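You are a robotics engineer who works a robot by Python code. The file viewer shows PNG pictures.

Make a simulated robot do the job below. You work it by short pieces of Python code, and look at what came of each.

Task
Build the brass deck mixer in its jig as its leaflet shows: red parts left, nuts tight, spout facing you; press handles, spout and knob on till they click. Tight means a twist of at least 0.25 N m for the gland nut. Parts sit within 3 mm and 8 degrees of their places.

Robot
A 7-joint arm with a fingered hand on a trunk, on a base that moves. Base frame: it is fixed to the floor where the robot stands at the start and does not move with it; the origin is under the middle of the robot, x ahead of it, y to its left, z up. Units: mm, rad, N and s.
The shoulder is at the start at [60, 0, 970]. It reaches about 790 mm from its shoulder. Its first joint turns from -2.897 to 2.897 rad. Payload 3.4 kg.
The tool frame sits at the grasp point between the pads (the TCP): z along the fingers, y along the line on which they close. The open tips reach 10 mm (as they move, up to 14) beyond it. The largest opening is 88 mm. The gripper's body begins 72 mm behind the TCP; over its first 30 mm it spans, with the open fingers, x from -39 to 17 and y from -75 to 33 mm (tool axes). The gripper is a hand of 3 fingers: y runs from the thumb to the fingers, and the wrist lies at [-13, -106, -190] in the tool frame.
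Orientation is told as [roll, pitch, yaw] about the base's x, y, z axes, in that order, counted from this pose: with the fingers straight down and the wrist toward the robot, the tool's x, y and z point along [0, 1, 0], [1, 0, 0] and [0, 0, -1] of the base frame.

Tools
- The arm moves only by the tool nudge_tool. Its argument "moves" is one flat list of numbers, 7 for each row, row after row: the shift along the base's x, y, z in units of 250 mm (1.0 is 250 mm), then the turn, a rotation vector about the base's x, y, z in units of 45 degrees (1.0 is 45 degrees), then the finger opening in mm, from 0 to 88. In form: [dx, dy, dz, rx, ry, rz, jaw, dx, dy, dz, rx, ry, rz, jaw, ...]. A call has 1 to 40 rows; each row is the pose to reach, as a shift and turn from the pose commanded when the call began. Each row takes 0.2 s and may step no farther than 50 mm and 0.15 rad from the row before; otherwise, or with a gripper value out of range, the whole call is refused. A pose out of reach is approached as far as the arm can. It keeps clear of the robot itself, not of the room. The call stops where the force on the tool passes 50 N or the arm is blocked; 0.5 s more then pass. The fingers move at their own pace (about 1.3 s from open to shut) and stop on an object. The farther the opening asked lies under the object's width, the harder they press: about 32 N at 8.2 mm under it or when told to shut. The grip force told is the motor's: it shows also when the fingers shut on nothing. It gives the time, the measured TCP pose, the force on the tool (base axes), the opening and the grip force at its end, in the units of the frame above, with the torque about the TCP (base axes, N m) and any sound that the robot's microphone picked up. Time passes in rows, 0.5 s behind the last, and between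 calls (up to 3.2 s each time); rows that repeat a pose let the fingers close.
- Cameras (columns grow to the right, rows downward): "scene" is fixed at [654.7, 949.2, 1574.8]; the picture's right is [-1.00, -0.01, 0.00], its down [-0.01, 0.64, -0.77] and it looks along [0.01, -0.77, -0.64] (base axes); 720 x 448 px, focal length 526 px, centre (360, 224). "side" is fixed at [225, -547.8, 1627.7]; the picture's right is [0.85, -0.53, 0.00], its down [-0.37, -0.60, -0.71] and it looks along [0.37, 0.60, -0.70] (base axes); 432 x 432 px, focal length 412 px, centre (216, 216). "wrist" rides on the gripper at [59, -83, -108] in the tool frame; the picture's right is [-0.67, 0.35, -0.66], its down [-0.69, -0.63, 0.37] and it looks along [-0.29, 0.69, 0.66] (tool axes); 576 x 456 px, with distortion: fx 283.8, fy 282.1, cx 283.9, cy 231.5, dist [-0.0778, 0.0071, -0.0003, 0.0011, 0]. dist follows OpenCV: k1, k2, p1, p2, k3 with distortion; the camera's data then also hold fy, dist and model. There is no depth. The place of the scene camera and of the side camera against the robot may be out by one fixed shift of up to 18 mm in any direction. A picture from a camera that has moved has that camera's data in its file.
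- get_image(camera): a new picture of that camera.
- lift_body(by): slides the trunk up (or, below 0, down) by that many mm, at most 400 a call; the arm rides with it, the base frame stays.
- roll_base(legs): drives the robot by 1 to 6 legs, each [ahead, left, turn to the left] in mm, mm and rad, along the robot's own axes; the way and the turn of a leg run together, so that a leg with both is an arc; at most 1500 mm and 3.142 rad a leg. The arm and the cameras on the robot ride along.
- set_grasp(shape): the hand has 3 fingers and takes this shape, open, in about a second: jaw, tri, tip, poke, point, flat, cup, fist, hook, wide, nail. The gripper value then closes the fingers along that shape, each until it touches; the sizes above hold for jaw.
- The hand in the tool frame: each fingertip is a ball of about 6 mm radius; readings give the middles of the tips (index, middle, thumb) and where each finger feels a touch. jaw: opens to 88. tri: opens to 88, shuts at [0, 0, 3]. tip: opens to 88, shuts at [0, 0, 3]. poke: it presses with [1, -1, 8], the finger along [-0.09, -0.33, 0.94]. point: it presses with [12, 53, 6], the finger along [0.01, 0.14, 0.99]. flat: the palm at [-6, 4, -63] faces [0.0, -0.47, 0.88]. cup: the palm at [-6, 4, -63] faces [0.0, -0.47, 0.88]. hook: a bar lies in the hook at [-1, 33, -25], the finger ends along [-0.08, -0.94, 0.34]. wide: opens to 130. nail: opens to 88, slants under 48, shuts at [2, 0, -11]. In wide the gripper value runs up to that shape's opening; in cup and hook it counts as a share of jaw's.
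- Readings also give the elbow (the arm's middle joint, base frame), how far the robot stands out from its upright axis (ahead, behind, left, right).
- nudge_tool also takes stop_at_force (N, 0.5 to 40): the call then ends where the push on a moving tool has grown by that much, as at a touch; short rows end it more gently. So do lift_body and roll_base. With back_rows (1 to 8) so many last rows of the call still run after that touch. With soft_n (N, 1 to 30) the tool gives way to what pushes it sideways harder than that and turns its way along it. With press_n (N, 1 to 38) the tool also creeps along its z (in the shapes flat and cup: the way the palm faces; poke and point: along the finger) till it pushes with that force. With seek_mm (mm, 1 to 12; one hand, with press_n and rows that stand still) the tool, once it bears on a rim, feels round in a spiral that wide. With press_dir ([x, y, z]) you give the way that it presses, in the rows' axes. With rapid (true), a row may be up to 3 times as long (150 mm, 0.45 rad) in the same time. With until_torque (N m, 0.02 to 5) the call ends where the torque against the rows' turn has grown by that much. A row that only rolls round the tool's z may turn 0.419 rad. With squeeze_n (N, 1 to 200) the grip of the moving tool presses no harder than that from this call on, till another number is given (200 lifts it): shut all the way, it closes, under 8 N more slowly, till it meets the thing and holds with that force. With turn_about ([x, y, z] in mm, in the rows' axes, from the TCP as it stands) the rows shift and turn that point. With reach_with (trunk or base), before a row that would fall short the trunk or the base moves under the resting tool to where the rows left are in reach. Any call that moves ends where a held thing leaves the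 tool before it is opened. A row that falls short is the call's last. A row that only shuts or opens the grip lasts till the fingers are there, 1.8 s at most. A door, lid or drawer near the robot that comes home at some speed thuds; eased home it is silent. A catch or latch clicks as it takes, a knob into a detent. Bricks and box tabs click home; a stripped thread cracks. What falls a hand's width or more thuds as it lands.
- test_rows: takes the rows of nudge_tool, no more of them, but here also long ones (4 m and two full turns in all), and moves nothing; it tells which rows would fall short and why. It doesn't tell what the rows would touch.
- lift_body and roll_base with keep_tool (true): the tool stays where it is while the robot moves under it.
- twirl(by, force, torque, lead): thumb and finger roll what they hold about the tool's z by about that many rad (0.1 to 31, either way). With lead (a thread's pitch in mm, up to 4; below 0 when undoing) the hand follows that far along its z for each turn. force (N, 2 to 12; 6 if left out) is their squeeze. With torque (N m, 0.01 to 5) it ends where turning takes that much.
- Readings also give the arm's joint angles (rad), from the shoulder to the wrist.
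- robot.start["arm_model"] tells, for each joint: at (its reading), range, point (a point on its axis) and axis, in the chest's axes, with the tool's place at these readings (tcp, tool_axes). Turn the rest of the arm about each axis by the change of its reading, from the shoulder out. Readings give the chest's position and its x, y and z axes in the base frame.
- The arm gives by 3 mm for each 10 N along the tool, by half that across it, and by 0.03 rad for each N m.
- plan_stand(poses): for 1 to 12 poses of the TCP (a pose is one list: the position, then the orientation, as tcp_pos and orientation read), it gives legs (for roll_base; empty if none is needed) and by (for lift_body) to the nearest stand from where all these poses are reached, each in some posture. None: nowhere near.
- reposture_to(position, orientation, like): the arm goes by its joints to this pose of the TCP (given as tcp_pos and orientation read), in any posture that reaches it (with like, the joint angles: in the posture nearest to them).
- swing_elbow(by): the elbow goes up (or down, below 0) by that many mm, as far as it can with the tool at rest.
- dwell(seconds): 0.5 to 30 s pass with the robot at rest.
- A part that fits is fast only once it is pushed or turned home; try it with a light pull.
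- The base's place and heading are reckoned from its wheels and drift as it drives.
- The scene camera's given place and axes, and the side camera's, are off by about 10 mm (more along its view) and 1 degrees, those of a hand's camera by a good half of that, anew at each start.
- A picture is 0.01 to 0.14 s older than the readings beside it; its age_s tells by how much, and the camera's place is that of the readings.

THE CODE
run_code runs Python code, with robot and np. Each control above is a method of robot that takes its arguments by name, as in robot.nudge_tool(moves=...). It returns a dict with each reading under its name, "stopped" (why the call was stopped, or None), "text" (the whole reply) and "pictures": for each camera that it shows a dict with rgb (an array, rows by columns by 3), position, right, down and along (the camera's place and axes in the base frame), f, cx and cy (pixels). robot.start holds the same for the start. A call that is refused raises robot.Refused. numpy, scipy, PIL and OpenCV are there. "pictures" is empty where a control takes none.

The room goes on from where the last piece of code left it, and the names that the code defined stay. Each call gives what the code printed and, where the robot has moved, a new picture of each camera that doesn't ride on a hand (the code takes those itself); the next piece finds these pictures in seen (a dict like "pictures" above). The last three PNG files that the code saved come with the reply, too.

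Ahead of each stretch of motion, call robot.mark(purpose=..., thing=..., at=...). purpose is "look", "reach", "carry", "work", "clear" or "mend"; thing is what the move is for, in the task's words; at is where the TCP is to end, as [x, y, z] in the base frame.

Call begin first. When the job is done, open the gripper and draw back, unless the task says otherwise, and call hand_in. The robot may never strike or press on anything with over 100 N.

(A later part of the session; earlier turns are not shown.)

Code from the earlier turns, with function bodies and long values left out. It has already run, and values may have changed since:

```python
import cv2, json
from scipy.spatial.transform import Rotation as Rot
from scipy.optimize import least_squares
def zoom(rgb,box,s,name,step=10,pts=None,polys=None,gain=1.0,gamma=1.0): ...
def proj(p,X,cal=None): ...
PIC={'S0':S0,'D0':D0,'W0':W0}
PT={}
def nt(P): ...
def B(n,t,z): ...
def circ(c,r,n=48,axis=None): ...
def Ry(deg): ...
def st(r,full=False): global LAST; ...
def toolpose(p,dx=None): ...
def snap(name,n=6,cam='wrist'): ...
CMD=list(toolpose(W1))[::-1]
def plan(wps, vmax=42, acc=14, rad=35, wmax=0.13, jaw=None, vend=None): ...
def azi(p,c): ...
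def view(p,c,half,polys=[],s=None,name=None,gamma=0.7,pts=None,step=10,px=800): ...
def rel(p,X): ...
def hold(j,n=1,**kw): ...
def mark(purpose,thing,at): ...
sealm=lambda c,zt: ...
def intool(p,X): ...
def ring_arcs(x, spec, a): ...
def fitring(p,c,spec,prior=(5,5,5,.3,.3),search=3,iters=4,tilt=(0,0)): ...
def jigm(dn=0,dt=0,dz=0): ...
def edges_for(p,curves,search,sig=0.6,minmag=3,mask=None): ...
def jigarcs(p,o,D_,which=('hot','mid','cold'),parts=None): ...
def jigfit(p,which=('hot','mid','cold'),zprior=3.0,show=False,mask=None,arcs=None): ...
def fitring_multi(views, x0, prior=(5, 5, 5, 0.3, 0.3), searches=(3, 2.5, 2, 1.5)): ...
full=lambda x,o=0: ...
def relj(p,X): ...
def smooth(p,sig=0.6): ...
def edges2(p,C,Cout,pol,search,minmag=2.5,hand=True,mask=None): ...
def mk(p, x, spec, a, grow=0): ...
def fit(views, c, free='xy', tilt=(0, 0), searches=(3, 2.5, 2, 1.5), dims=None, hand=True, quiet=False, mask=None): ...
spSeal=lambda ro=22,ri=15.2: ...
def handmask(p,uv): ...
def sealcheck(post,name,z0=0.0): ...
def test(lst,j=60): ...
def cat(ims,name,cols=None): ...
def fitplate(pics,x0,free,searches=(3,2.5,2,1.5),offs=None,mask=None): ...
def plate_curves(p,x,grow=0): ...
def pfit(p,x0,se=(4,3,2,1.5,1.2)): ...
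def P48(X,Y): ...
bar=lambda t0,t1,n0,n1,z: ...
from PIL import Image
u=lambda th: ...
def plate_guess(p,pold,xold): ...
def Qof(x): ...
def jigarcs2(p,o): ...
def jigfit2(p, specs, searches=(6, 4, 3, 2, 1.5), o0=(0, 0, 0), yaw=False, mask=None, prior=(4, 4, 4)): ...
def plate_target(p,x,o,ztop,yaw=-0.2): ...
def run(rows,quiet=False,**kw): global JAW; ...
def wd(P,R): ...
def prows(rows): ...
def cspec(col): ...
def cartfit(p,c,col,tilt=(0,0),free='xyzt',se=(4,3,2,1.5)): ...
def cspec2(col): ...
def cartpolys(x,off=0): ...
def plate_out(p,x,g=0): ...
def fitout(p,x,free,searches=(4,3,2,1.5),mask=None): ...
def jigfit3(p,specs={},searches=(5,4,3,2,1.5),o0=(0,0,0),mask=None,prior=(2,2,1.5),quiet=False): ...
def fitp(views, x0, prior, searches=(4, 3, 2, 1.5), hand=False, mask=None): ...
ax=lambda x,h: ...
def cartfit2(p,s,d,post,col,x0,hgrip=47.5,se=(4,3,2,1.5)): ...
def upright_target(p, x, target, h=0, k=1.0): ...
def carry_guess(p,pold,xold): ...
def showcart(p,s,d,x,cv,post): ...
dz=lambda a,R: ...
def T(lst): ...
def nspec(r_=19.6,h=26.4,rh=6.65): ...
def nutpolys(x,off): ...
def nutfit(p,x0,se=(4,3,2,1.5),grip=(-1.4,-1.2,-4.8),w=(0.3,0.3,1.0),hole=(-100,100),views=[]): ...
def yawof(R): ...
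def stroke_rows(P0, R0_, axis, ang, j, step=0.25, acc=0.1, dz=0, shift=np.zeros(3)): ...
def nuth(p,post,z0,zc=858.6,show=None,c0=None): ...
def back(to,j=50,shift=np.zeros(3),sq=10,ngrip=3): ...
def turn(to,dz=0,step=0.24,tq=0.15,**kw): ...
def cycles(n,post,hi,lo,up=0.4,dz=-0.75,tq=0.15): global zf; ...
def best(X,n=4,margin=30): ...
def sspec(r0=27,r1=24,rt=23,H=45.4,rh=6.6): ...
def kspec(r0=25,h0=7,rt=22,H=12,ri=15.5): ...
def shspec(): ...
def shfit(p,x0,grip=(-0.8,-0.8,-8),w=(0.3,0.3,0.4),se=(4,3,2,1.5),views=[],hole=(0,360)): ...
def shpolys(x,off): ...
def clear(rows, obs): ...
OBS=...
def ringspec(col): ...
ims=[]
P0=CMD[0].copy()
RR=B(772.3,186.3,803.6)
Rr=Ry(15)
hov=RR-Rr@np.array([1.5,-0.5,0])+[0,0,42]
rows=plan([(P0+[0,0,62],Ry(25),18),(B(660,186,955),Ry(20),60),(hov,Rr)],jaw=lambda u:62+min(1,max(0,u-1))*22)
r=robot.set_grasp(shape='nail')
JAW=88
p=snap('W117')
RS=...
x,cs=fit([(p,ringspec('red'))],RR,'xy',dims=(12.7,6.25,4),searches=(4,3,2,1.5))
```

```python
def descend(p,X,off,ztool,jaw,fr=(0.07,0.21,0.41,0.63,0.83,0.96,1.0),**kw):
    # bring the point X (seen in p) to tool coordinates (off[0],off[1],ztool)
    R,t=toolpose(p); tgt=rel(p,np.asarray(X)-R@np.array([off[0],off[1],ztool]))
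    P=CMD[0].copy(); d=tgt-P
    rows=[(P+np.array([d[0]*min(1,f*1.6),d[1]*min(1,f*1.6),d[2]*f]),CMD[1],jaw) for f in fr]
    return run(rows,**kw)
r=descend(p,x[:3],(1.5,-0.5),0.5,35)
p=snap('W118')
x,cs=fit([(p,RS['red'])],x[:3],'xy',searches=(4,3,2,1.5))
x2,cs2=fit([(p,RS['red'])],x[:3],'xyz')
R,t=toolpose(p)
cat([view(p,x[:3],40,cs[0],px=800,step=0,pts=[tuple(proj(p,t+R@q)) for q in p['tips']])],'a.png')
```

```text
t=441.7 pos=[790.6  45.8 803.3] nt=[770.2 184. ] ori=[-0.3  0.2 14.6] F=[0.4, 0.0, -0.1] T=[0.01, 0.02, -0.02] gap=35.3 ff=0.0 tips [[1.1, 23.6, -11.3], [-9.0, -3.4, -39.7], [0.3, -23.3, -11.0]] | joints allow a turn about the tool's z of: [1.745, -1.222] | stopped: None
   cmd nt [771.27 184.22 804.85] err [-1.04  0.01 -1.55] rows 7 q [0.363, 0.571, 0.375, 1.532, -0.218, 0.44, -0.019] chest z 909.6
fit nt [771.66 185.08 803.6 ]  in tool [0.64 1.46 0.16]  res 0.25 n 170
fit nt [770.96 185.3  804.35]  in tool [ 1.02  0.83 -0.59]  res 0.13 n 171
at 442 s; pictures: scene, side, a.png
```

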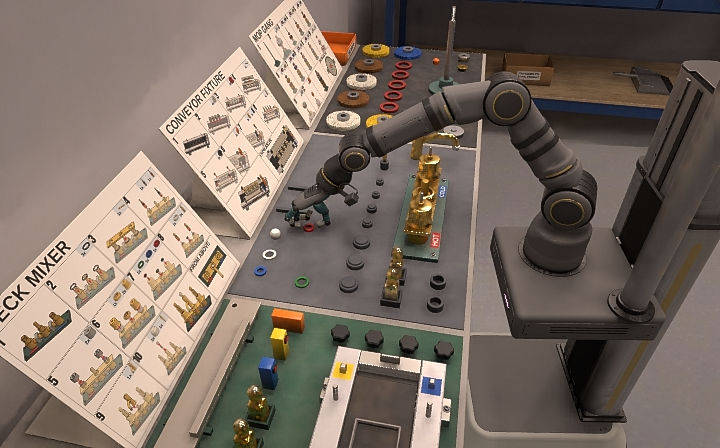

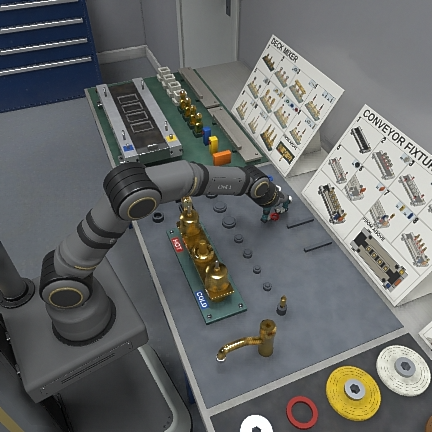

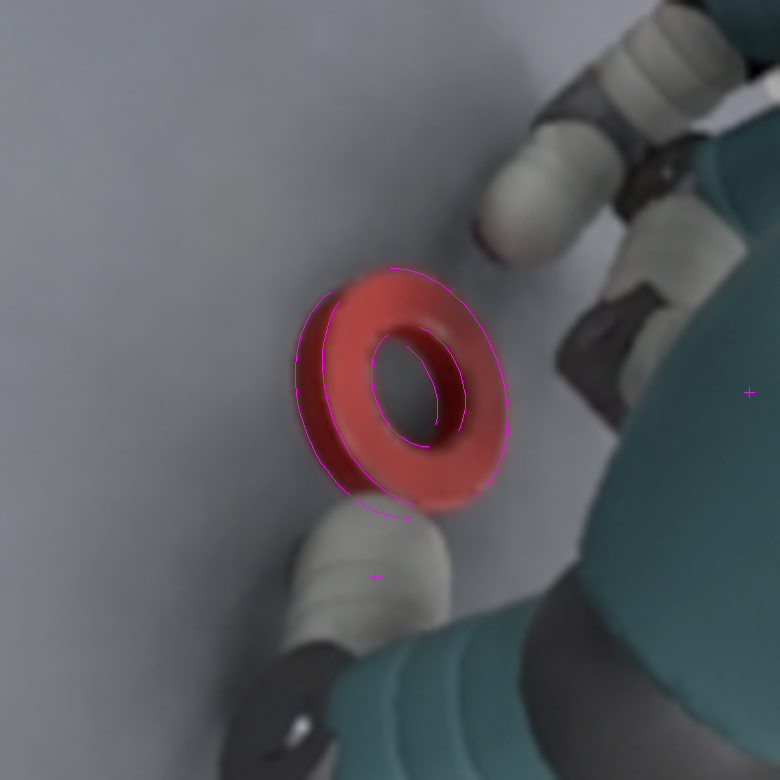

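```python
def nailpick(j,sq=5):
    r=hold(j,5,press_n=3)
    r=hold(0,1,press_n=3,squeeze_n=sq)
    return r
r=nailpick(35)
p=snap('W119')
x,cs=fit([(p,RS['red'])],x[:3],'xyzt',searches=(5,4,3,2,1.5))
R,t=toolpose(p)
cat([view(p,x[:3],40,cs[0],px=800,step=0,pts=[tuple(proj(p,t+R@q)) for q in p['tips']])],'a.png')
```

```text
t=443.0 pos=[791.9  44.6 799. ] nt=[771.7 183.1] ori=[-0.3  0.2 14.6] F=[0.0, -0.6, 1.1] T=[-0.03, 0.0, 0.02] gap=35.3 ff=0.0 tips [[1.1, 23.6, -11.3], [-9.0, -3.4, -39.7], [0.3, -23.3, -11.0]] | mean force: [0.08, -0.08, 0.19] ; touch: [[3.8, 21.3, -3.7], -, -] ; joints allow a turn about the tool's z of: [1.745, -1.222] | stopped: None
   cmd nt [771.73 183.09 799.  ] err [0. 0. 0.] rows 5 q [0.361, 0.579, 0.37, 1.538, -0.222, 0.426, -0.017] chest z 909.7
t=444.7 pos=[792.1  44.6 798.7] nt=[771.9 183.1] ori=[-0.3  0.2 14.6] F=[-0.6, 0.2, 3.1] T=[-0.01, 0.0, -0.01] gap=20.5 ff=5.2 tips [[1.8, 15.8, -10.8], [-7.5, -3.3, -46.8], [1.7, -16.8, -12.3]] | touch: [[2.7, 11.3, -8.6], -, [0.7, -13.3, -9.5]] ; joints allow a turn about the tool's z of: [1.745, -1.222] | stopped: None
   cmd nt [771.93 183.12 798.7 ] err [0. 0. 0.] rows 1 q [0.36, 0.581, 0.37, 1.536, -0.222, 0.426, -0.017] chest z 909.7
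fit nt [771.88 183.82 803.02] tilt(nt) [-1.17  0.74] in tool [-0.08  1.1  -4.6 ]  res 0.12 n 127
at 445 s; pictures: scene, side, a.png
```

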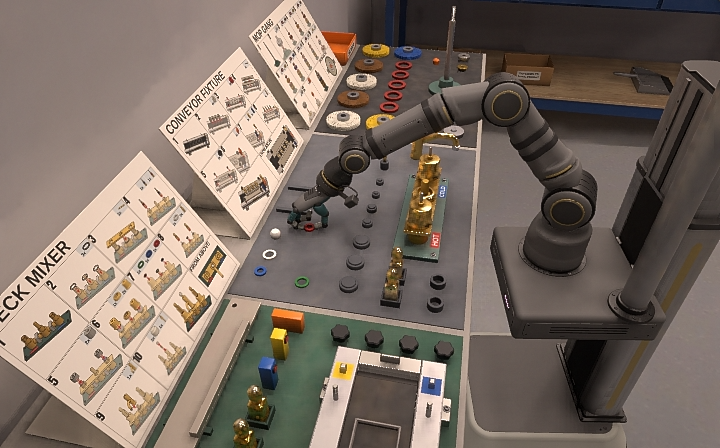

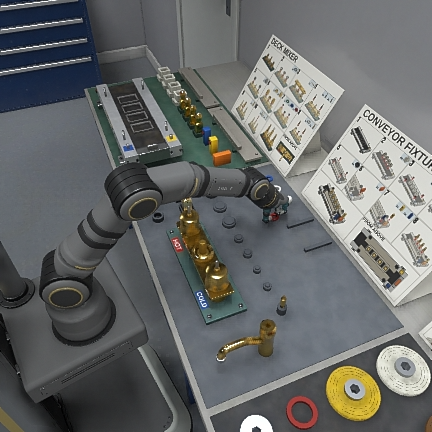

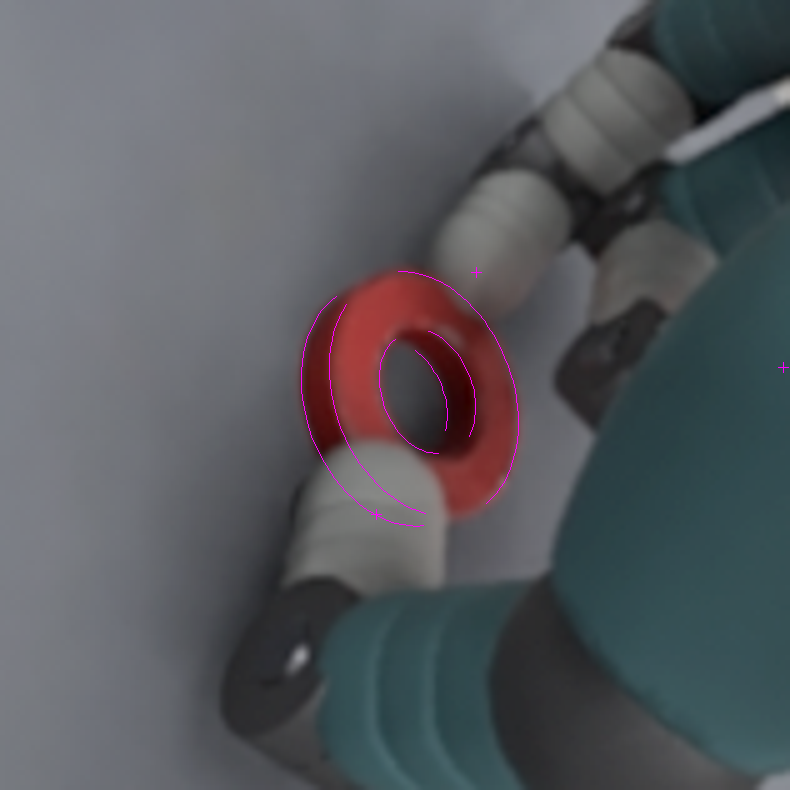

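```python
def Rtilt(yaw,a): return Ry(yaw)@Rot.from_rotvec([0,np.radians(a),0]).as_matrix()
def liftthen(wps,n=3,dz=8,**kw):
    P=CMD[0].copy(); R=CMD[1].copy()
    rows=[(P+[0,0,dz*(i+1)],R,JAW) for i in range(n)]
    CMD[0]=rows[-1][0].copy(); rr=plan(wps,**kw); CMD[0]=P
    return rows+rr
HS=B(523.6,183.2,938)
Rh=Rtilt(25,12); off=np.array([0.5,-0.5,-4.6])
tgt=HS+[0,0,9]-Rh@off
rows=liftthen([(CMD[0]+[0,0,75],CMD[1],40),(B(575,184,962),Rtilt(24,10),40),(tgt,Rh)],vmax=36,acc=10)
prows(rows)
mark('carry','red ring',HS+[0,0,-33])
r=run(rows)
p=snap('W120')
R,t=toolpose(p)
c=t+R@off; zt_=-R[:,2]; rv=np.cross([0,0,1],zt_)
x,cs=fit([(p,RS['red'])],c,'xyzt',tilt=rv[:2],searches=(5,4,3,2,1.5))
cat([Image.fromarray(p['rgb']),view(p,x[:3]-[0,0,10],45,cs[0],px=900,step=0,pts=[tuple(proj(p,t+R@q)) for q in p['tips']]+[tuple(proj(p,HS))])],'a.png')
```

```text
[771.9 183.1 806.7] yaw 15.0 j 0 wd 452
[771.9 183.1 814.7] yaw 15.0 j 0 wd 452
[771.9 183.1 822.7] yaw 15.0 j 0 wd 452
[771.9 183.1 830.6] yaw 15.0 j 0 wd 452
[770.5 183.1 848.5] yaw 15.0 j 0 wd 451
[758.9 183.2 873.1] yaw 15.0 j 0 wd 439
[731.4 183.3 891.9] yaw 16.9 j 0 wd 415
[700.6 183.4 905.7] yaw 18.3 j 0 wd 387
[669.8 183.6 919.5] yaw 19.7 j 0 wd 359
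[638.9 183.7 933.3] yaw 21.1 j 0 wd 331
[608.1 183.9 947.1] yaw 22.5 j 0 wd 304
[575.4 183.9 954.3] yaw 24.1 j 0 wd 275
[548.3 183.9 951.1] yaw 24.5 j 0 wd 250
[531.2 183.9 945.2] yaw 24.9 j 0 wd 234
[523.9 183.8 942.4] yaw 25.0 j 0 wd 228
t=448.3 pos=[546.1  88.8 942.6] nt=[522.  183.4] ori=[11.7 -0.1 24.4] F=[0.5, 0.1, -0.6] T=[-0.01, 0.0, -0.03] gap=19.5 ff=5.3 tips [[1.6, 15.2, -11.8], [-7.6, -1.9, -47.5], [1.5, -16.6, -10.6]] | touch: [[2.0, 11.3, -8.7], -, [1.1, -13.9, -5.4]] ; joints allow a turn about the tool's z of: [0.0, -2.443] | stopped: None
   cmd nt [523.86 183.83 942.4 ] err [-1.91 -0.1   0.2 ] rows 15 q [0.709, -0.499, 0.367, 2.241, 0.801, 1.026, -0.833] chest z 910.0
fit nt [525.18 185.45 942.32] tilt(nt) [ -6.   -17.94] in tool [-0.02  3.43  0.23]  res 0.25 n 135
at 448 s; pictures: scene, side, a.png
```

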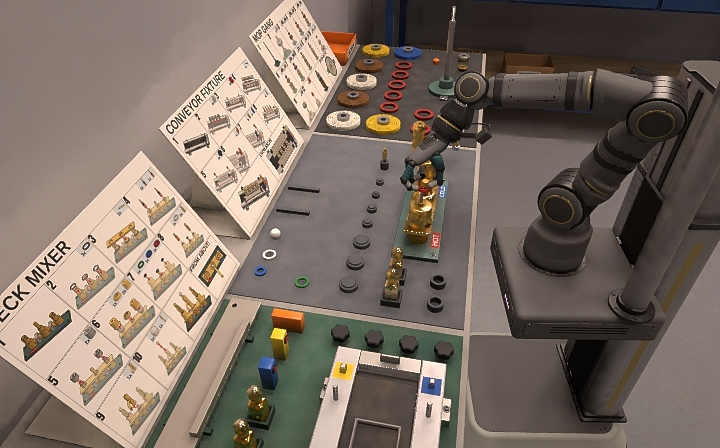

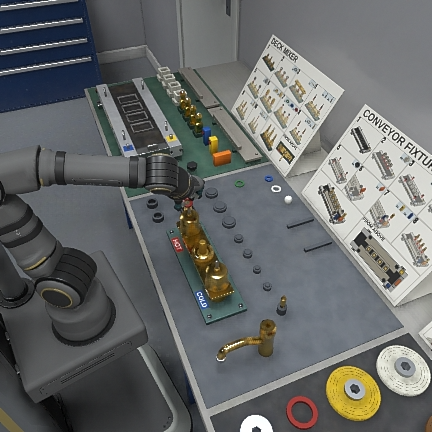

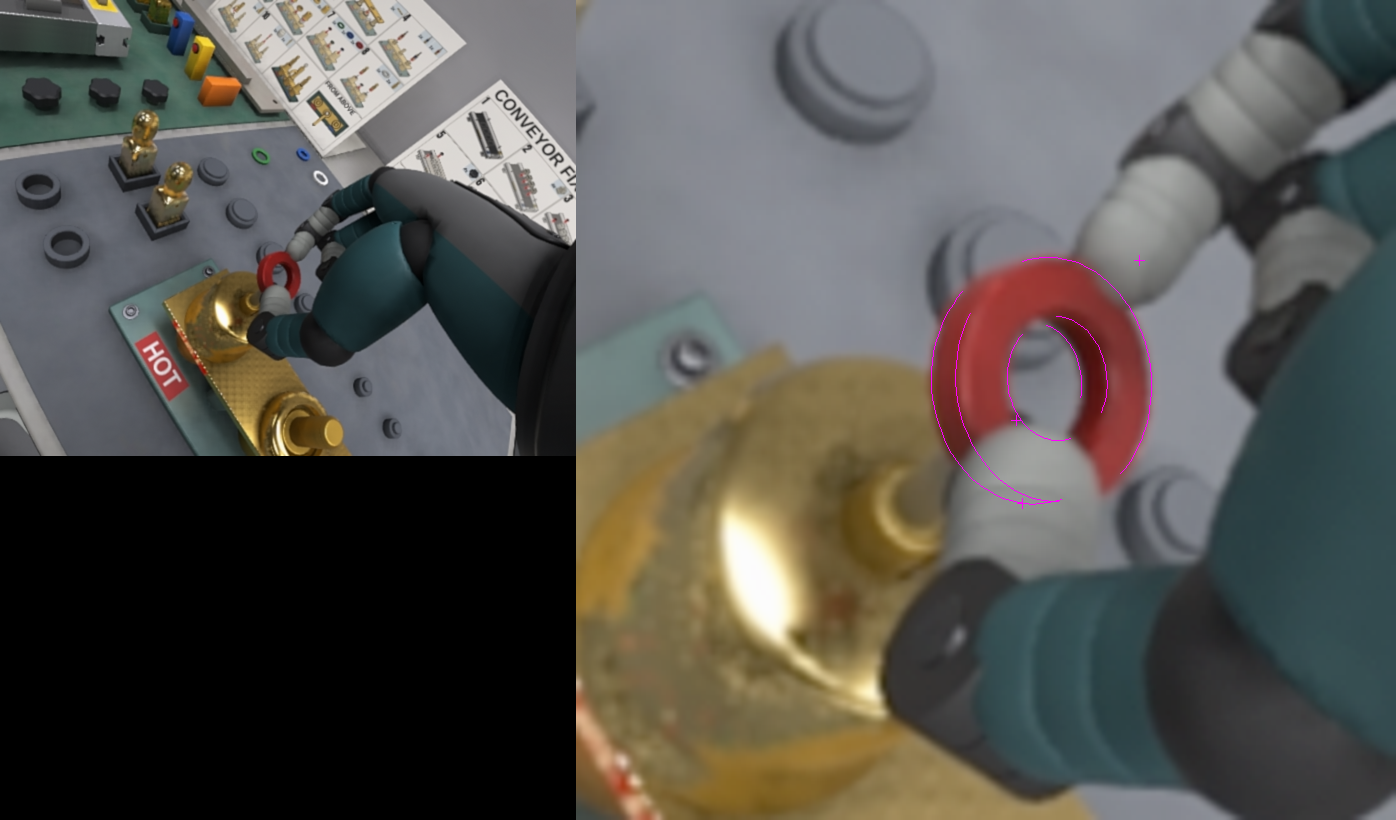

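```python
def tipmask(p,rad=(19,15)):
    R,t=toolpose(p); a=proj(p,t+R@p['tips'][2]); b=proj(p,t+R@p['tips'][0])
    return lambda uv:(np.linalg.norm(uv-a,axis=1)<rad[0])|(np.linalg.norm(uv-b,axis=1)<rad[1]*0.8)
def heldring(p,col,ytool,x0=None):
    R,t=toolpose(p); c=t+R@np.array([1,ytool,-3.5]); rv=np.cross([0,0,1],-R[:,2])
    x0=list(c)+list(rv[:2]) if x0 is None else x0
    h=RS[col][0][1]
    return fitp([(p,RS[col])],x0,lambda y:np.array([(intool(p,ax(y,h))[1]-ytool)*2]),searches=(5,4,3,2,1.5),hand=True,mask=tipmask(p))
x,cs=heldring(p,'red',-1.3)
print('top',intool(p,ax(x,4)))
jigfit3(p,{'mid':[('L',9,885,9,902,1,0),('L',9,885,9,902,-1,0),(6.87,905,-80,80,-1)]})
print(p['o'],{k:nt(v) for k,v in p['post'].items()})
NK=[(5.7,0,-70,70,0),('L',5.7,1,5.7,5.5,1,0),('L',5.7,1,5.7,5.5,-1,0),(5.4,6.5,-70,70,0)]
xn,cn=fit([(p,NK)],B(523.6,183.2,907.5),'xy')
cat([view(p,x[:3]-[0,0,10],35,cs[0]+cn[0]+[circ(B(523.6,183.2,z),r_) for r_,z in ((3.45,938),)],px=900,step=0)],'a.png')
```

```text
fitp nt [521.11 185.42 947.31] tilt(nt) [ -3.22 -21.51] in tool [ 2.61 -0.28 -4.32] res 0.28 n 121 prior [0.4]
top [ 2.12 -1.1  -8.21]
jig offset nt [-0.98 -1.5  -0.16] yaw 0.21 res 0.12 n 118 tool rel. jig [523.05 185.52 942.7 ] cmd [523.86 183.83 942.4 ]
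[-1.23 -1.31 -0.16] {'hot': array([522.28, 181.67,  -0.16]), 'mid': array([522.29,  91.67,  -0.16]), 'cold': array([522.3 ,   1.67,  -0.16])}
fit nt [522.6  181.77 907.5 ]  in tool [-9.32 -0.52 33.85]  res 0.22 n 73
at 448 s; pictures: a.png
```

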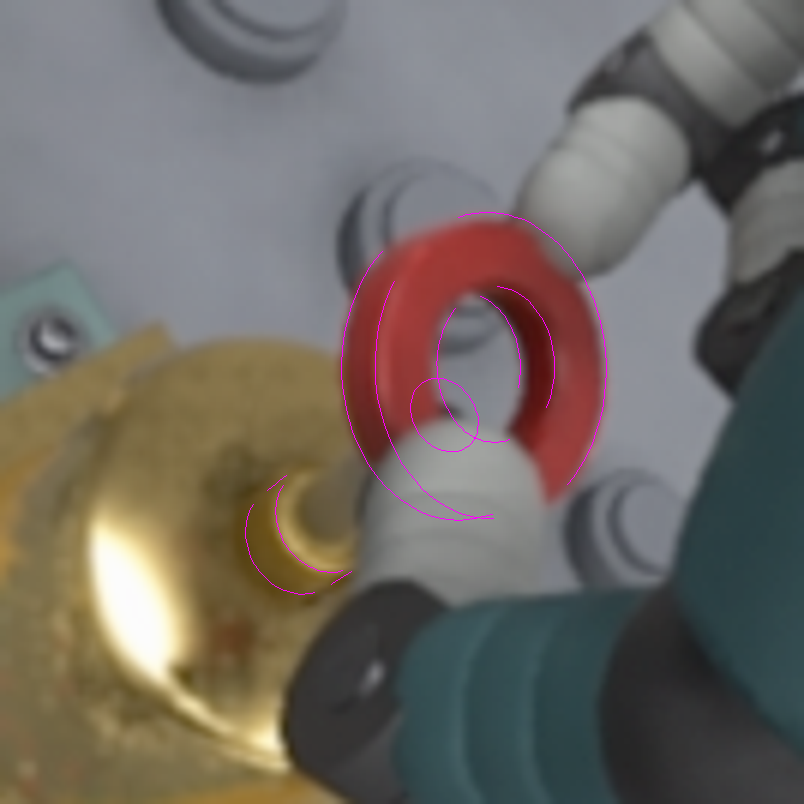

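```python
from scipy.optimize import minimize
def chroma(p,col):
    a=np.asarray(p['rgb'],np.float32); s=a.sum(-1)+20
    if col=='red': v=(a[...,0]-0.5*(a[...,1]+a[...,2]))/s; return np.clip((v-0.08)/0.16,0,1)*np.clip(1-(a[...,1]-a[...,2])/s/0.09,0,1).clip(0,0.5)*2
    if col=='blue': v=(a[...,2]-a[...,0])/s; v2=(a[...,2]-a[...,1])/s; return np.clip((v-0.06)/0.14,0,1)*np.clip((v2-0.03)/0.04,0,1)
    if col=='green': v=(a[...,1]-0.5*(a[...,0]+a[...,2]))/s; return np.clip((v-0.03)/0.09,0,1)*np.clip(((a[...,1]-a[...,2])/s-0.02)/0.04,0,1)*np.clip(((a[...,1]-a[...,0])/s)/0.04,0,1)
    if col=='white': return np.clip((a.min(-1)-170)/40,0,1)
def ringmask(p,x,ro,ri,h,box,S=6):
    Q=Rot.from_rotvec([x[3],x[4],0]).as_matrix(); an=np.linspace(0,2*np.pi,64,endpoint=False)
    def C(r,z): return (((proj(p,x[:3]+np.stack([r*np.cos(an),r*np.sin(an),0*an+z],1)@Q.T)-box[:2]+0.5)*S-0.5)*16).astype(np.int32)
    W,H=(box[2]-box[0])*S,(box[3]-box[1])*S
    m=np.zeros((H,W),np.uint8); cv2.fillConvexPoly(m,cv2.convexHull(np.concatenate([C(ro,0),C(ro,h)])),1,8,4)
    a=np.zeros_like(m); b=np.zeros_like(m); cv2.fillConvexPoly(a,C(ri,0),1,8,4); cv2.fillConvexPoly(b,C(ri,h),1,8,4)
    m[(a&b)>0]=0
    return cv2.GaussianBlur(cv2.resize(m.astype(np.float32),(W//S,H//S),interpolation=cv2.INTER_AREA),(0,0),0.6)
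def silring(p,col,ytool,x0,wy=2.):
    ro,ri,h=RS[col][0][0],RS[col][3][0],RS[col][0][1]
    u=proj(p,x0[:3]); box=np.int32([u[0]-45,u[1]-45,u[0]+45,u[1]+45]); Cc=chroma(p,col)[box[1]:box[3],box[0]:box[2]]
    vv,uu=np.mgrid[box[1]:box[3],box[0]:box[2]]; uv=np.stack([uu.ravel(),vv.ravel()],1).astype(float)
    occ=(tipmask(p)(uv)|handmask(p,uv)).reshape(uu.shape); w=~(occ&(Cc<0.9))
    def res(y): return np.concatenate([((ringmask(p,y,ro,ri,h,box)-Cc)*w).ravel(),[(intool(p,ax(y,h))[1]-ytool)*wy]])
    out=[]
    for dt in [(0,0),(0.25,0),(-0.25,0),(0,0.25),(0,-0.25)]:
        y=np.array(x0,float); y[3:]+=dt
        for it in range(25):
            r0=res(y); st_=np.array([0.15,0.15,0.15,0.015,0.015])
            J=np.stack([(res(y+st_*e)-res(y-st_*e))/2 for e in np.eye(5)],1)
            y=y-st_*np.linalg.solve(J.T@J+0.05*np.eye(5),J.T@r0)
        out.append(((res(y)**2).sum(),y))
    out.sort(key=lambda a:a[0]); y=out[0][1]; nz=Rot.from_rotvec([y[3],y[4],0]).apply([0,0,1.])
    print('sil cost',[round(o[0],1) for o in out],'nt',nt(y[:3]),'tilt(nt)',np.degrees(nt(nz)[:2]),'bottom in tool',intool(p,y[:3]),'top',intool(p,ax(y,h)),'axis in tool',toolpose(p)[0].T@nz)
    return y,mk(p,y,RS[col],azi(p,y[:3])),Cc
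x,cs,Cc=silring(p,'red',-1.3,x)
cat([view(p,x[:3]-[0,0,10],35,cs,px=900,step=0),Image.fromarray(np.uint8(Cc*255)).resize((540,540))],'a.png')
```

```text
sil cost [np.float64(30.3), np.float64(30.4), np.float64(30.4), np.float64(30.5), np.float64(30.6)] nt [521.35 185.09 946.69] tilt(nt) [ -0.64 -18.64] bottom in tool [ 2.09 -0.2  -3.8 ] top [ 1.72 -0.77 -7.74] axis in tool [-0.09 -0.14 -0.99]
at 448 s; pictures: a.png
```

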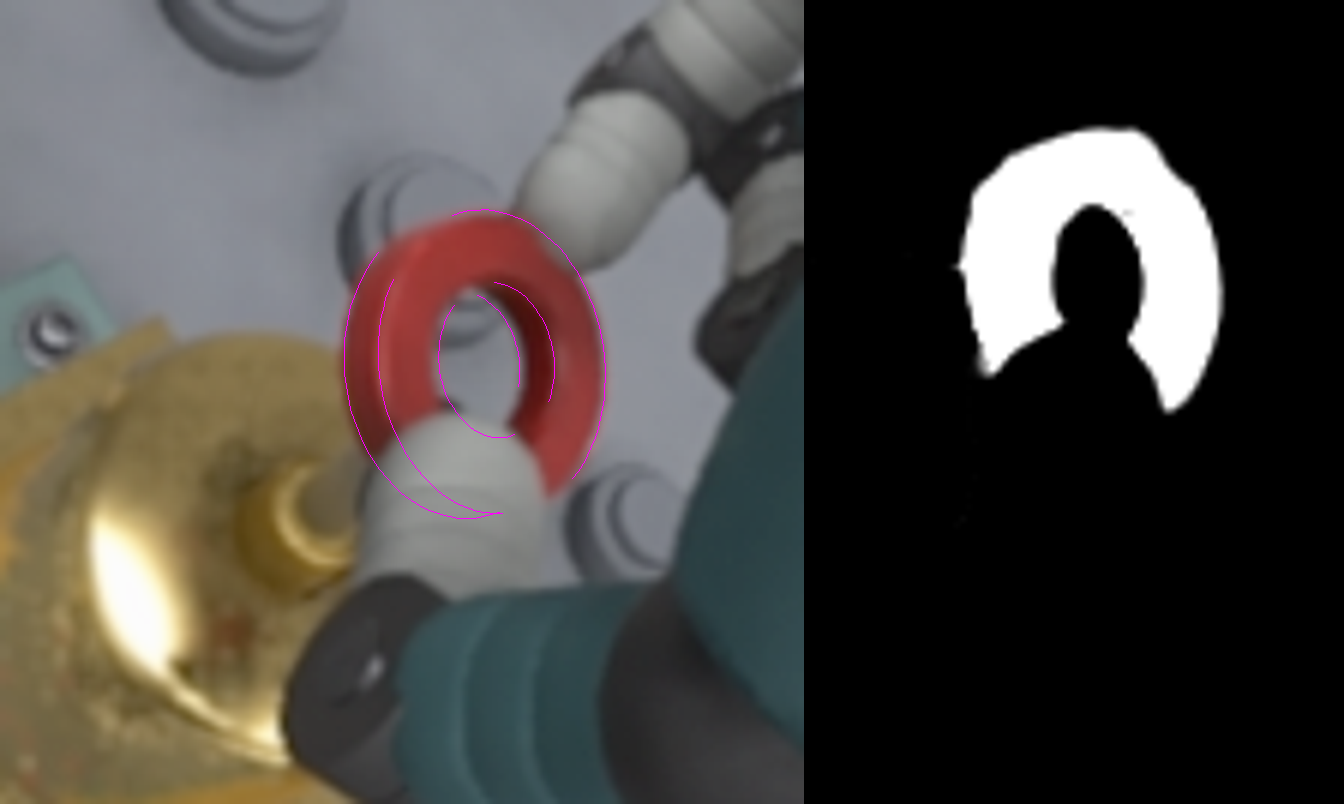

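```python
def R_up(yaw,upt):
    # orientation near Ry(yaw) in which the world's up has tool coordinates upt
    u=np.array(upt,float); u/=np.linalg.norm(u); a=np.cross(u,[0,0,-1.]); s=np.linalg.norm(a)
    return Ry(yaw)@Rot.from_rotvec(a/s*np.arcsin(s) if s>1e-9 else a).as_matrix()
def cmd_for(p,xt,X,Rn):
    # command that brings the tool point xt to X (picture frame of p) with commanded orientation Rn
    R,t=toolpose(p); Ra=Rn@p['cmd'][1].T@R
    return p['cmd'][0]+(np.asarray(X)-Ra@xt-t)
xt=intool(p,ax(x,2)); Rn=R_up(25,(0.12,-0.12,-0.985)); print(Rn.T@[0,0,1])
S_=B(522.5,181.7,0)
rows=plan([(cmd_for(p,xt,S_+[0,0,945],Rn),Rn,2),(cmd_for(p,xt,S_+[0,0,919.5],Rn),Rn)],vmax=7,acc=3,wmax=0.06)
prows(rows)
r=run(rows,stop_at_force=2.5)
p0=p; x0=x.copy()
p=snap('W121')
x,cs,Cc=silring(p,'red',-1.3,carry_guess(p,p0,x0))
jigfit3(p,{'mid':[('L',9,885,9,902,1,0),('L',9,885,9,902,-1,0),(6.87,905,-80,80,-1)]}); print(nt(p['post']['hot']))
cat([view(p,x[:3],35,[],px=900,step=0),view(p,x[:3],35,cs+[circ(p['post']['hot']+[0,0,z],r_) for r_,z in ((5.7,907.5),(3.45,938))],px=900,step=0)],'a.png')
```

```text
[ 0.12 -0.12 -0.99]
[524.  183.  941.5] yaw 25.2 j 0 wd 231
[524.3 181.6 940.2] yaw 25.3 j 0 wd 237
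[524.6 180.4 937.8] yaw 25.4 j 0 wd 243
[524.6 180.3 931.1] yaw 25.4 j 0 wd 243
[524.6 180.3 924.4] yaw 25.4 j 0 wd 243
[524.6 180.3 917.7] yaw 25.4 j 0 wd 243
[524.6 180.3 913.4] yaw 25.4 j 0 wd 243
t=450.4 pos=[547.1  85.9 911.5] nt=[523.5 180.7] ori=[ 6.6  7.  24.8] F=[-0.5, -0.4, -0.2] T=[-0.03, 0.02, 0.03] gap=18.8 ff=4.8 tips [[1.6, 15.2, -11.8], [-7.6, -1.9, -47.5], [1.5, -16.6, -10.6]] | touch: [[2.1, 10.6, -8.8], -, [-0.1, -12.9, -5.6]] ; joints allow a turn about the tool's z of: [0.175, -2.443] | stopped: None
   cmd nt [524.61 180.32 913.39] err [-1.04  0.6  -1.89] rows 7 q [0.73, -0.447, 0.476, 2.236, 0.658, 0.969, -0.75] chest z 910.0
sil cost [np.float64(186.0), np.float64(186.1), np.float64(186.5), np.float64(186.5), np.float64(186.7)] nt [522.01 183.11 915.09] tilt(nt) [  3.32 -13.05] bottom in tool [ 2.44  0.08 -3.25] top [ 1.96 -0.57 -7.17] axis in tool [-0.12 -0.16 -0.98]
jig offset nt [ 0.09 -1.31 -0.58] yaw 0.23 res 0.13 n 113 tool rel. jig [522.33 182.34 912.2 ] cmd [524.61 180.32 913.39]
[523.33 181.87  -0.58]
at 450 s; pictures: scene, side, a.png
```

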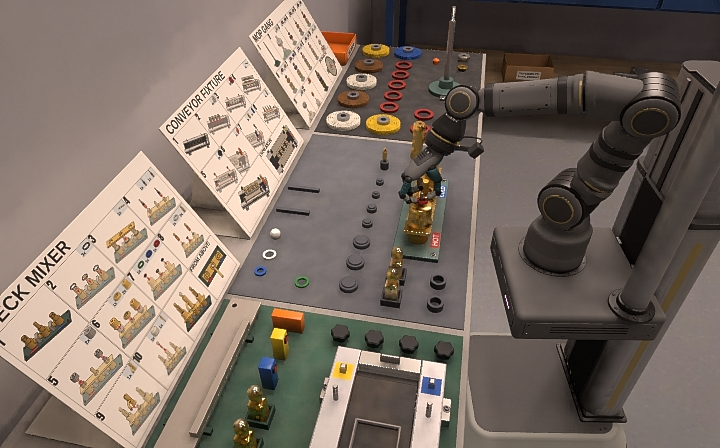

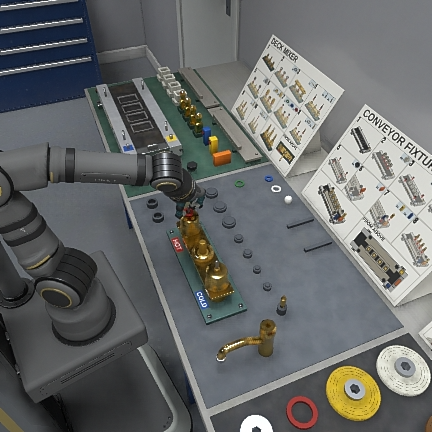

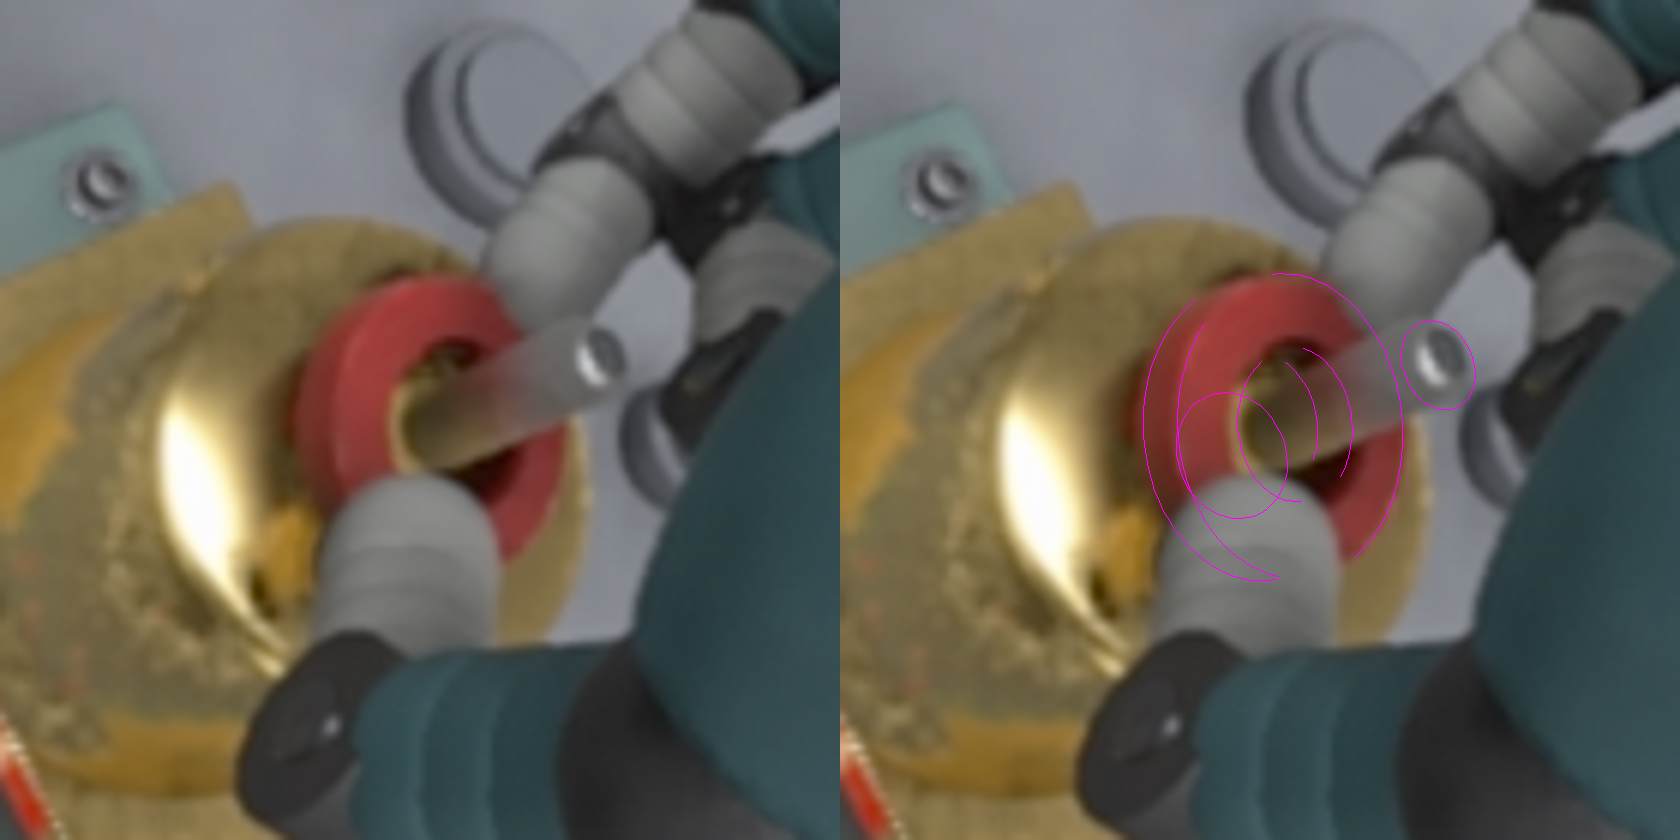

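```python
xt=intool(p,ax(x,1.5)); Rn=R_up(25,(0.05,-0.14,-0.985))
S_=p['post']['hot']*[1,1,0]
rows=[(cmd_for(p,xt,S_+[0,0,z],Rn),Rn,0) for z in (916.3,914.5,912.5,910.7,909.2)]
rows[0]=(rows[0][0],R_up(25,(0.08,-0.13,-0.985)),0)
r=run(rows,stop_at_force=2.5)
p0=p; x0=x.copy()
p=snap('W122')
x,cs,Cc=silring(p,'red',-1.3,carry_guess(p,p0,x0))
jigfit3(p,{'mid':[('L',9,885,9,902,1,0),('L',9,885,9,902,-1,0),(6.87,905,-80,80,-1)]}); print(nt(p['post']['hot']))
cat([view(p,x[:3],35,[],px=900,step=0),view(p,x[:3],35,cs+[circ(p['post']['hot']+[0,0,z],r_) for r_,z in ((5.7,914),(3.45,938))],px=900,step=0)],'a.png')
```

```text
t=451.8 pos=[547.6  84.2 906.5] nt=[524.3 179.1] ori=[ 2.7  8.4 24.7] F=[0.2, 0.9, 0.8] T=[0.01, 0.02, 0.02] gap=18.7 ff=4.5 tips [[2.1, 14.8, -9.9], [-7.6, -1.9, -47.5], [1.5, -16.6, -10.6]] | touch: [[0.8, 10.5, -7.9], -, [0.6, -13.8, -4.1]] ; joints allow a turn about the tool's z of: [0.175, -2.443] | stopped: None
   cmd nt [525.91 179.07 906.17] err [-1.6   0.35  0.33] rows 5 q [0.737, -0.45, 0.524, 2.238, 0.6, 0.932, -0.717] chest z 910.0
sil cost [np.float64(266.0), np.float64(266.2), np.float64(266.3), np.float64(266.6), np.float64(266.7)] nt [523.48 181.78 910.73] tilt(nt) [10.53 -8.88] bottom in tool [ 2.42 -0.58 -5.04] top [ 1.73 -0.74 -8.98] axis in tool [-0.17 -0.04 -0.98]
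jig offset nt [ 0.42 -1.78 -0.25] yaw 0.18 res 0.13 n 118 tool rel. jig [523.81 181.5  905.8 ] cmd [525.91 179.07 906.17]
[523.72 181.4   -0.25]
at 452 s; pictures: scene, side, a.png
```

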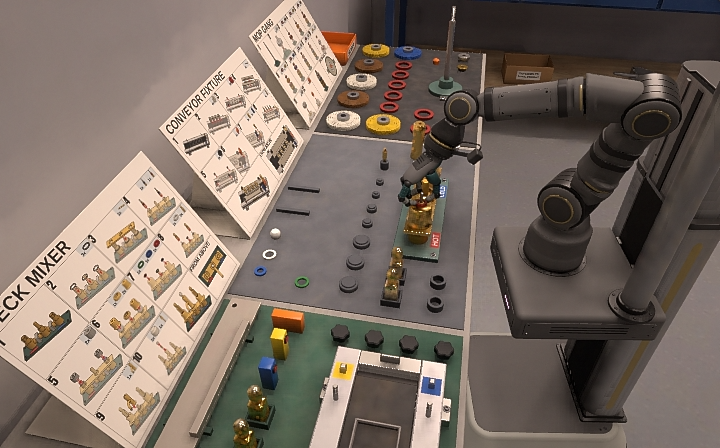

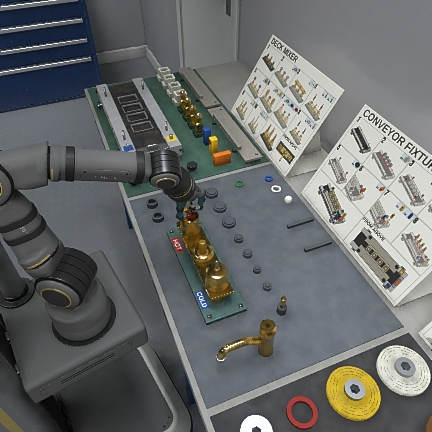

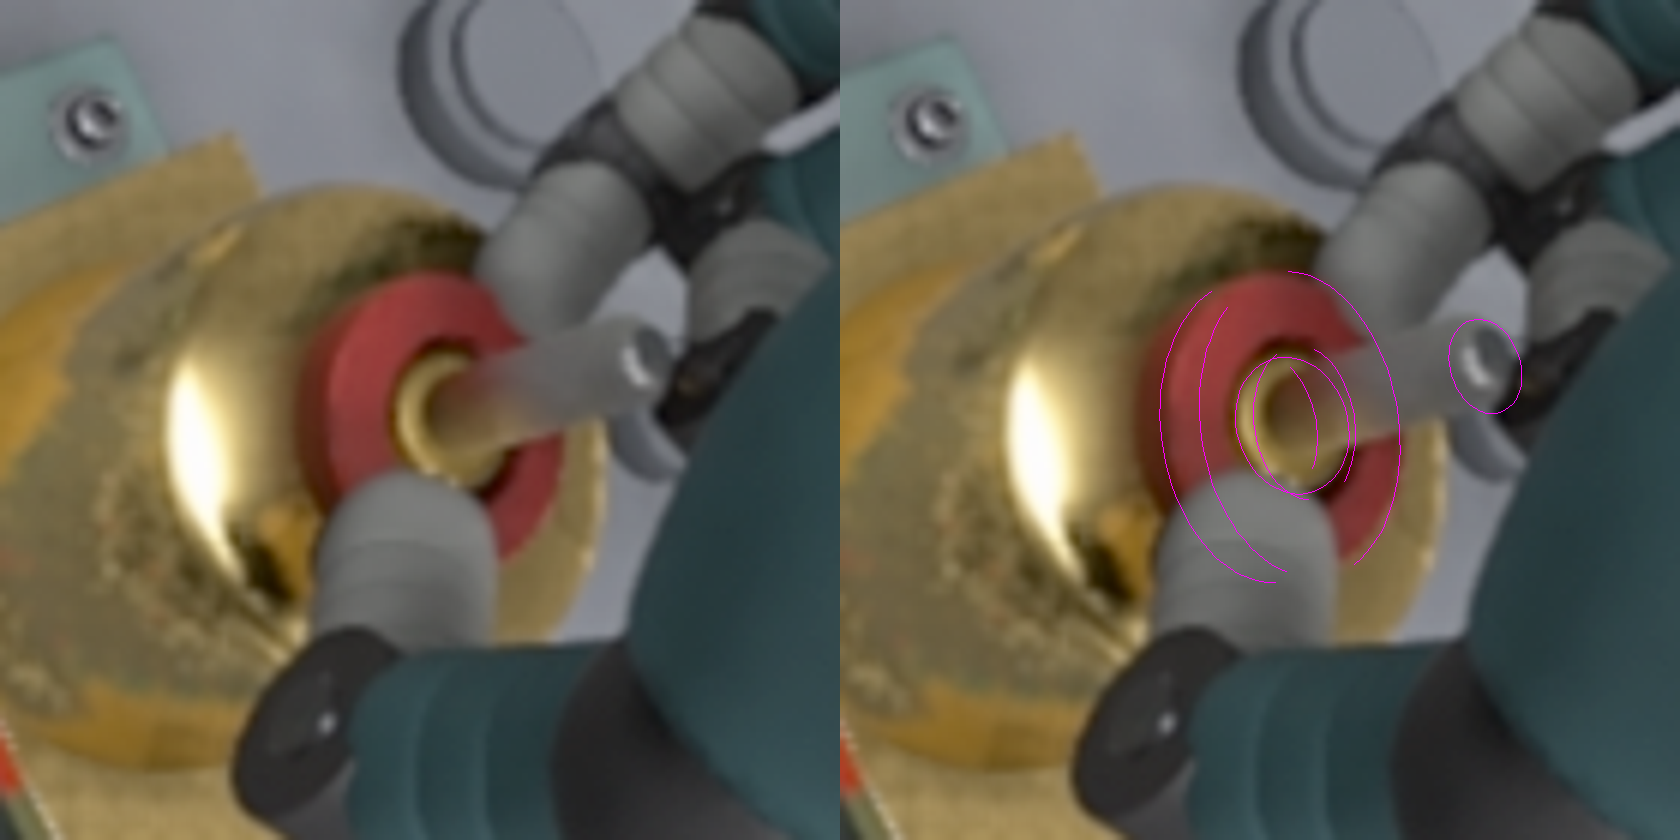

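```python
mark('clear','red ring',CMD[0]+[0,0,45])
r=hold(35,1)
p=snap('W123')
jigfit3(p,{'mid':[('L',9,885,9,902,1,0),('L',9,885,9,902,-1,0),(6.87,905,-80,80,-1)]})
stemmask=lambda p,c:(lambda uv:np.min(np.linalg.norm(uv[:,None]-proj(p,np.array([c*[1,1,0]+[0,0,z] for z in np.arange(912,939,1.)]))[None],axis=-1),1)<10)
c=p['post']['hot']+[0,0,907.5]
m1=tipmask(p); m2=stemmask(p,c)
x,cs=fit([(p,RS['red'][:4])],c,'zt',searches=(5,4,3,2,1.5),mask=lambda uv:m1(uv)|m2(uv))
ims=[view(p,c,35,[],px=800,step=0),view(p,c,35,cs[0],px=800,step=0)]
cat(ims,'a.png')
for col in ['blue','green','white']:
    for nm in ['W117','W118','W111','W112']:
        q=PIC[nm]; c0=PT[col].copy(); c0[2]=803.6; sp=RS[col]
        uv=proj(q,c0)
        if not(15<uv[0]<560 and 15<uv[1]<440): continue
        try:
            xx,_=fit([(q,[sp[0],sp[2],sp[3],sp[4]])],c0,'xy',searches=(6,4,3,2,1.5),quiet=True); print(col,nm,nt(xx[:3]))
        except Exception as e: print(e)
q=PIC['W117']
def onplane(p,uv,z):
    s=least_squares(lambda y:proj(p,np.array([y[0],y[1],z]))-np.array(uv),PT['white'][:2]); return np.array([s.x[0],s.x[1],z])
for uv in [(220,88),(277,168),(165,10)]: print(nt(onplane(q,uv,803)))
zoom(q['rgb'],(130,0,380,240),4,'b.png',step=20)
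```

```text
t=453.5 pos=[547.2  84.1 906.4] nt=[523.9 179. ] ori=[ 2.7  8.4 24.8] F=[-0.1, 0.2, 1.2] T=[-0.02, -0.03, 0.0] gap=35.2 ff=0.1 tips [[1.3, 24.2, -11.3], [-8.2, -2.9, -40.2], [0.6, -24.1, -10.8]] | mean force: [0.18, 0.02, 0.72] ; touch: [[4.0, 21.9, -3.7], -, -] ; joints allow a turn about the tool's z of: [0.175, -2.443] | stopped: None
   cmd nt [525.91 179.07 906.17] err [-2.    0.25  0.23] rows 1 q [0.737, -0.452, 0.524, 2.239, 0.6, 0.932, -0.719] chest z 910.0
jig offset nt [ 0.48 -1.83 -0.22] yaw 0.23 res 0.13 n 118 tool rel. jig [523.37 181.41 905.64] cmd [525.91 179.07 906.17]
fit nt [523.71 181.35 908.16] tilt(nt) [-1.37 -2.39] in tool [ 1.78  0.21 -2.71]  res 0.32 n 80
blue W117 [833.69 340.01 803.6 ]
blue W118 [833.84 340.13 803.6 ]
blue W111 [832.48 339.14 803.6 ]
blue W112 [832.07 339.17 803.6 ]
green W111 [739.3  352.32 803.6 ]
green W112 [738.82 352.32 803.6 ]
white W117 [831.56 288.33 803.6 ]
white W118 [831.65 288.21 803.6 ]
white W111 [830.2  287.55 803.6 ]
white W112 [830.19 287.54 803.6 ]
[885.32 326.4  803.  ]
[890.49 241.59 803.  ]
[881.81 408.33 803.  ]
at 454 s; pictures: scene, side, a.png, b.png
```

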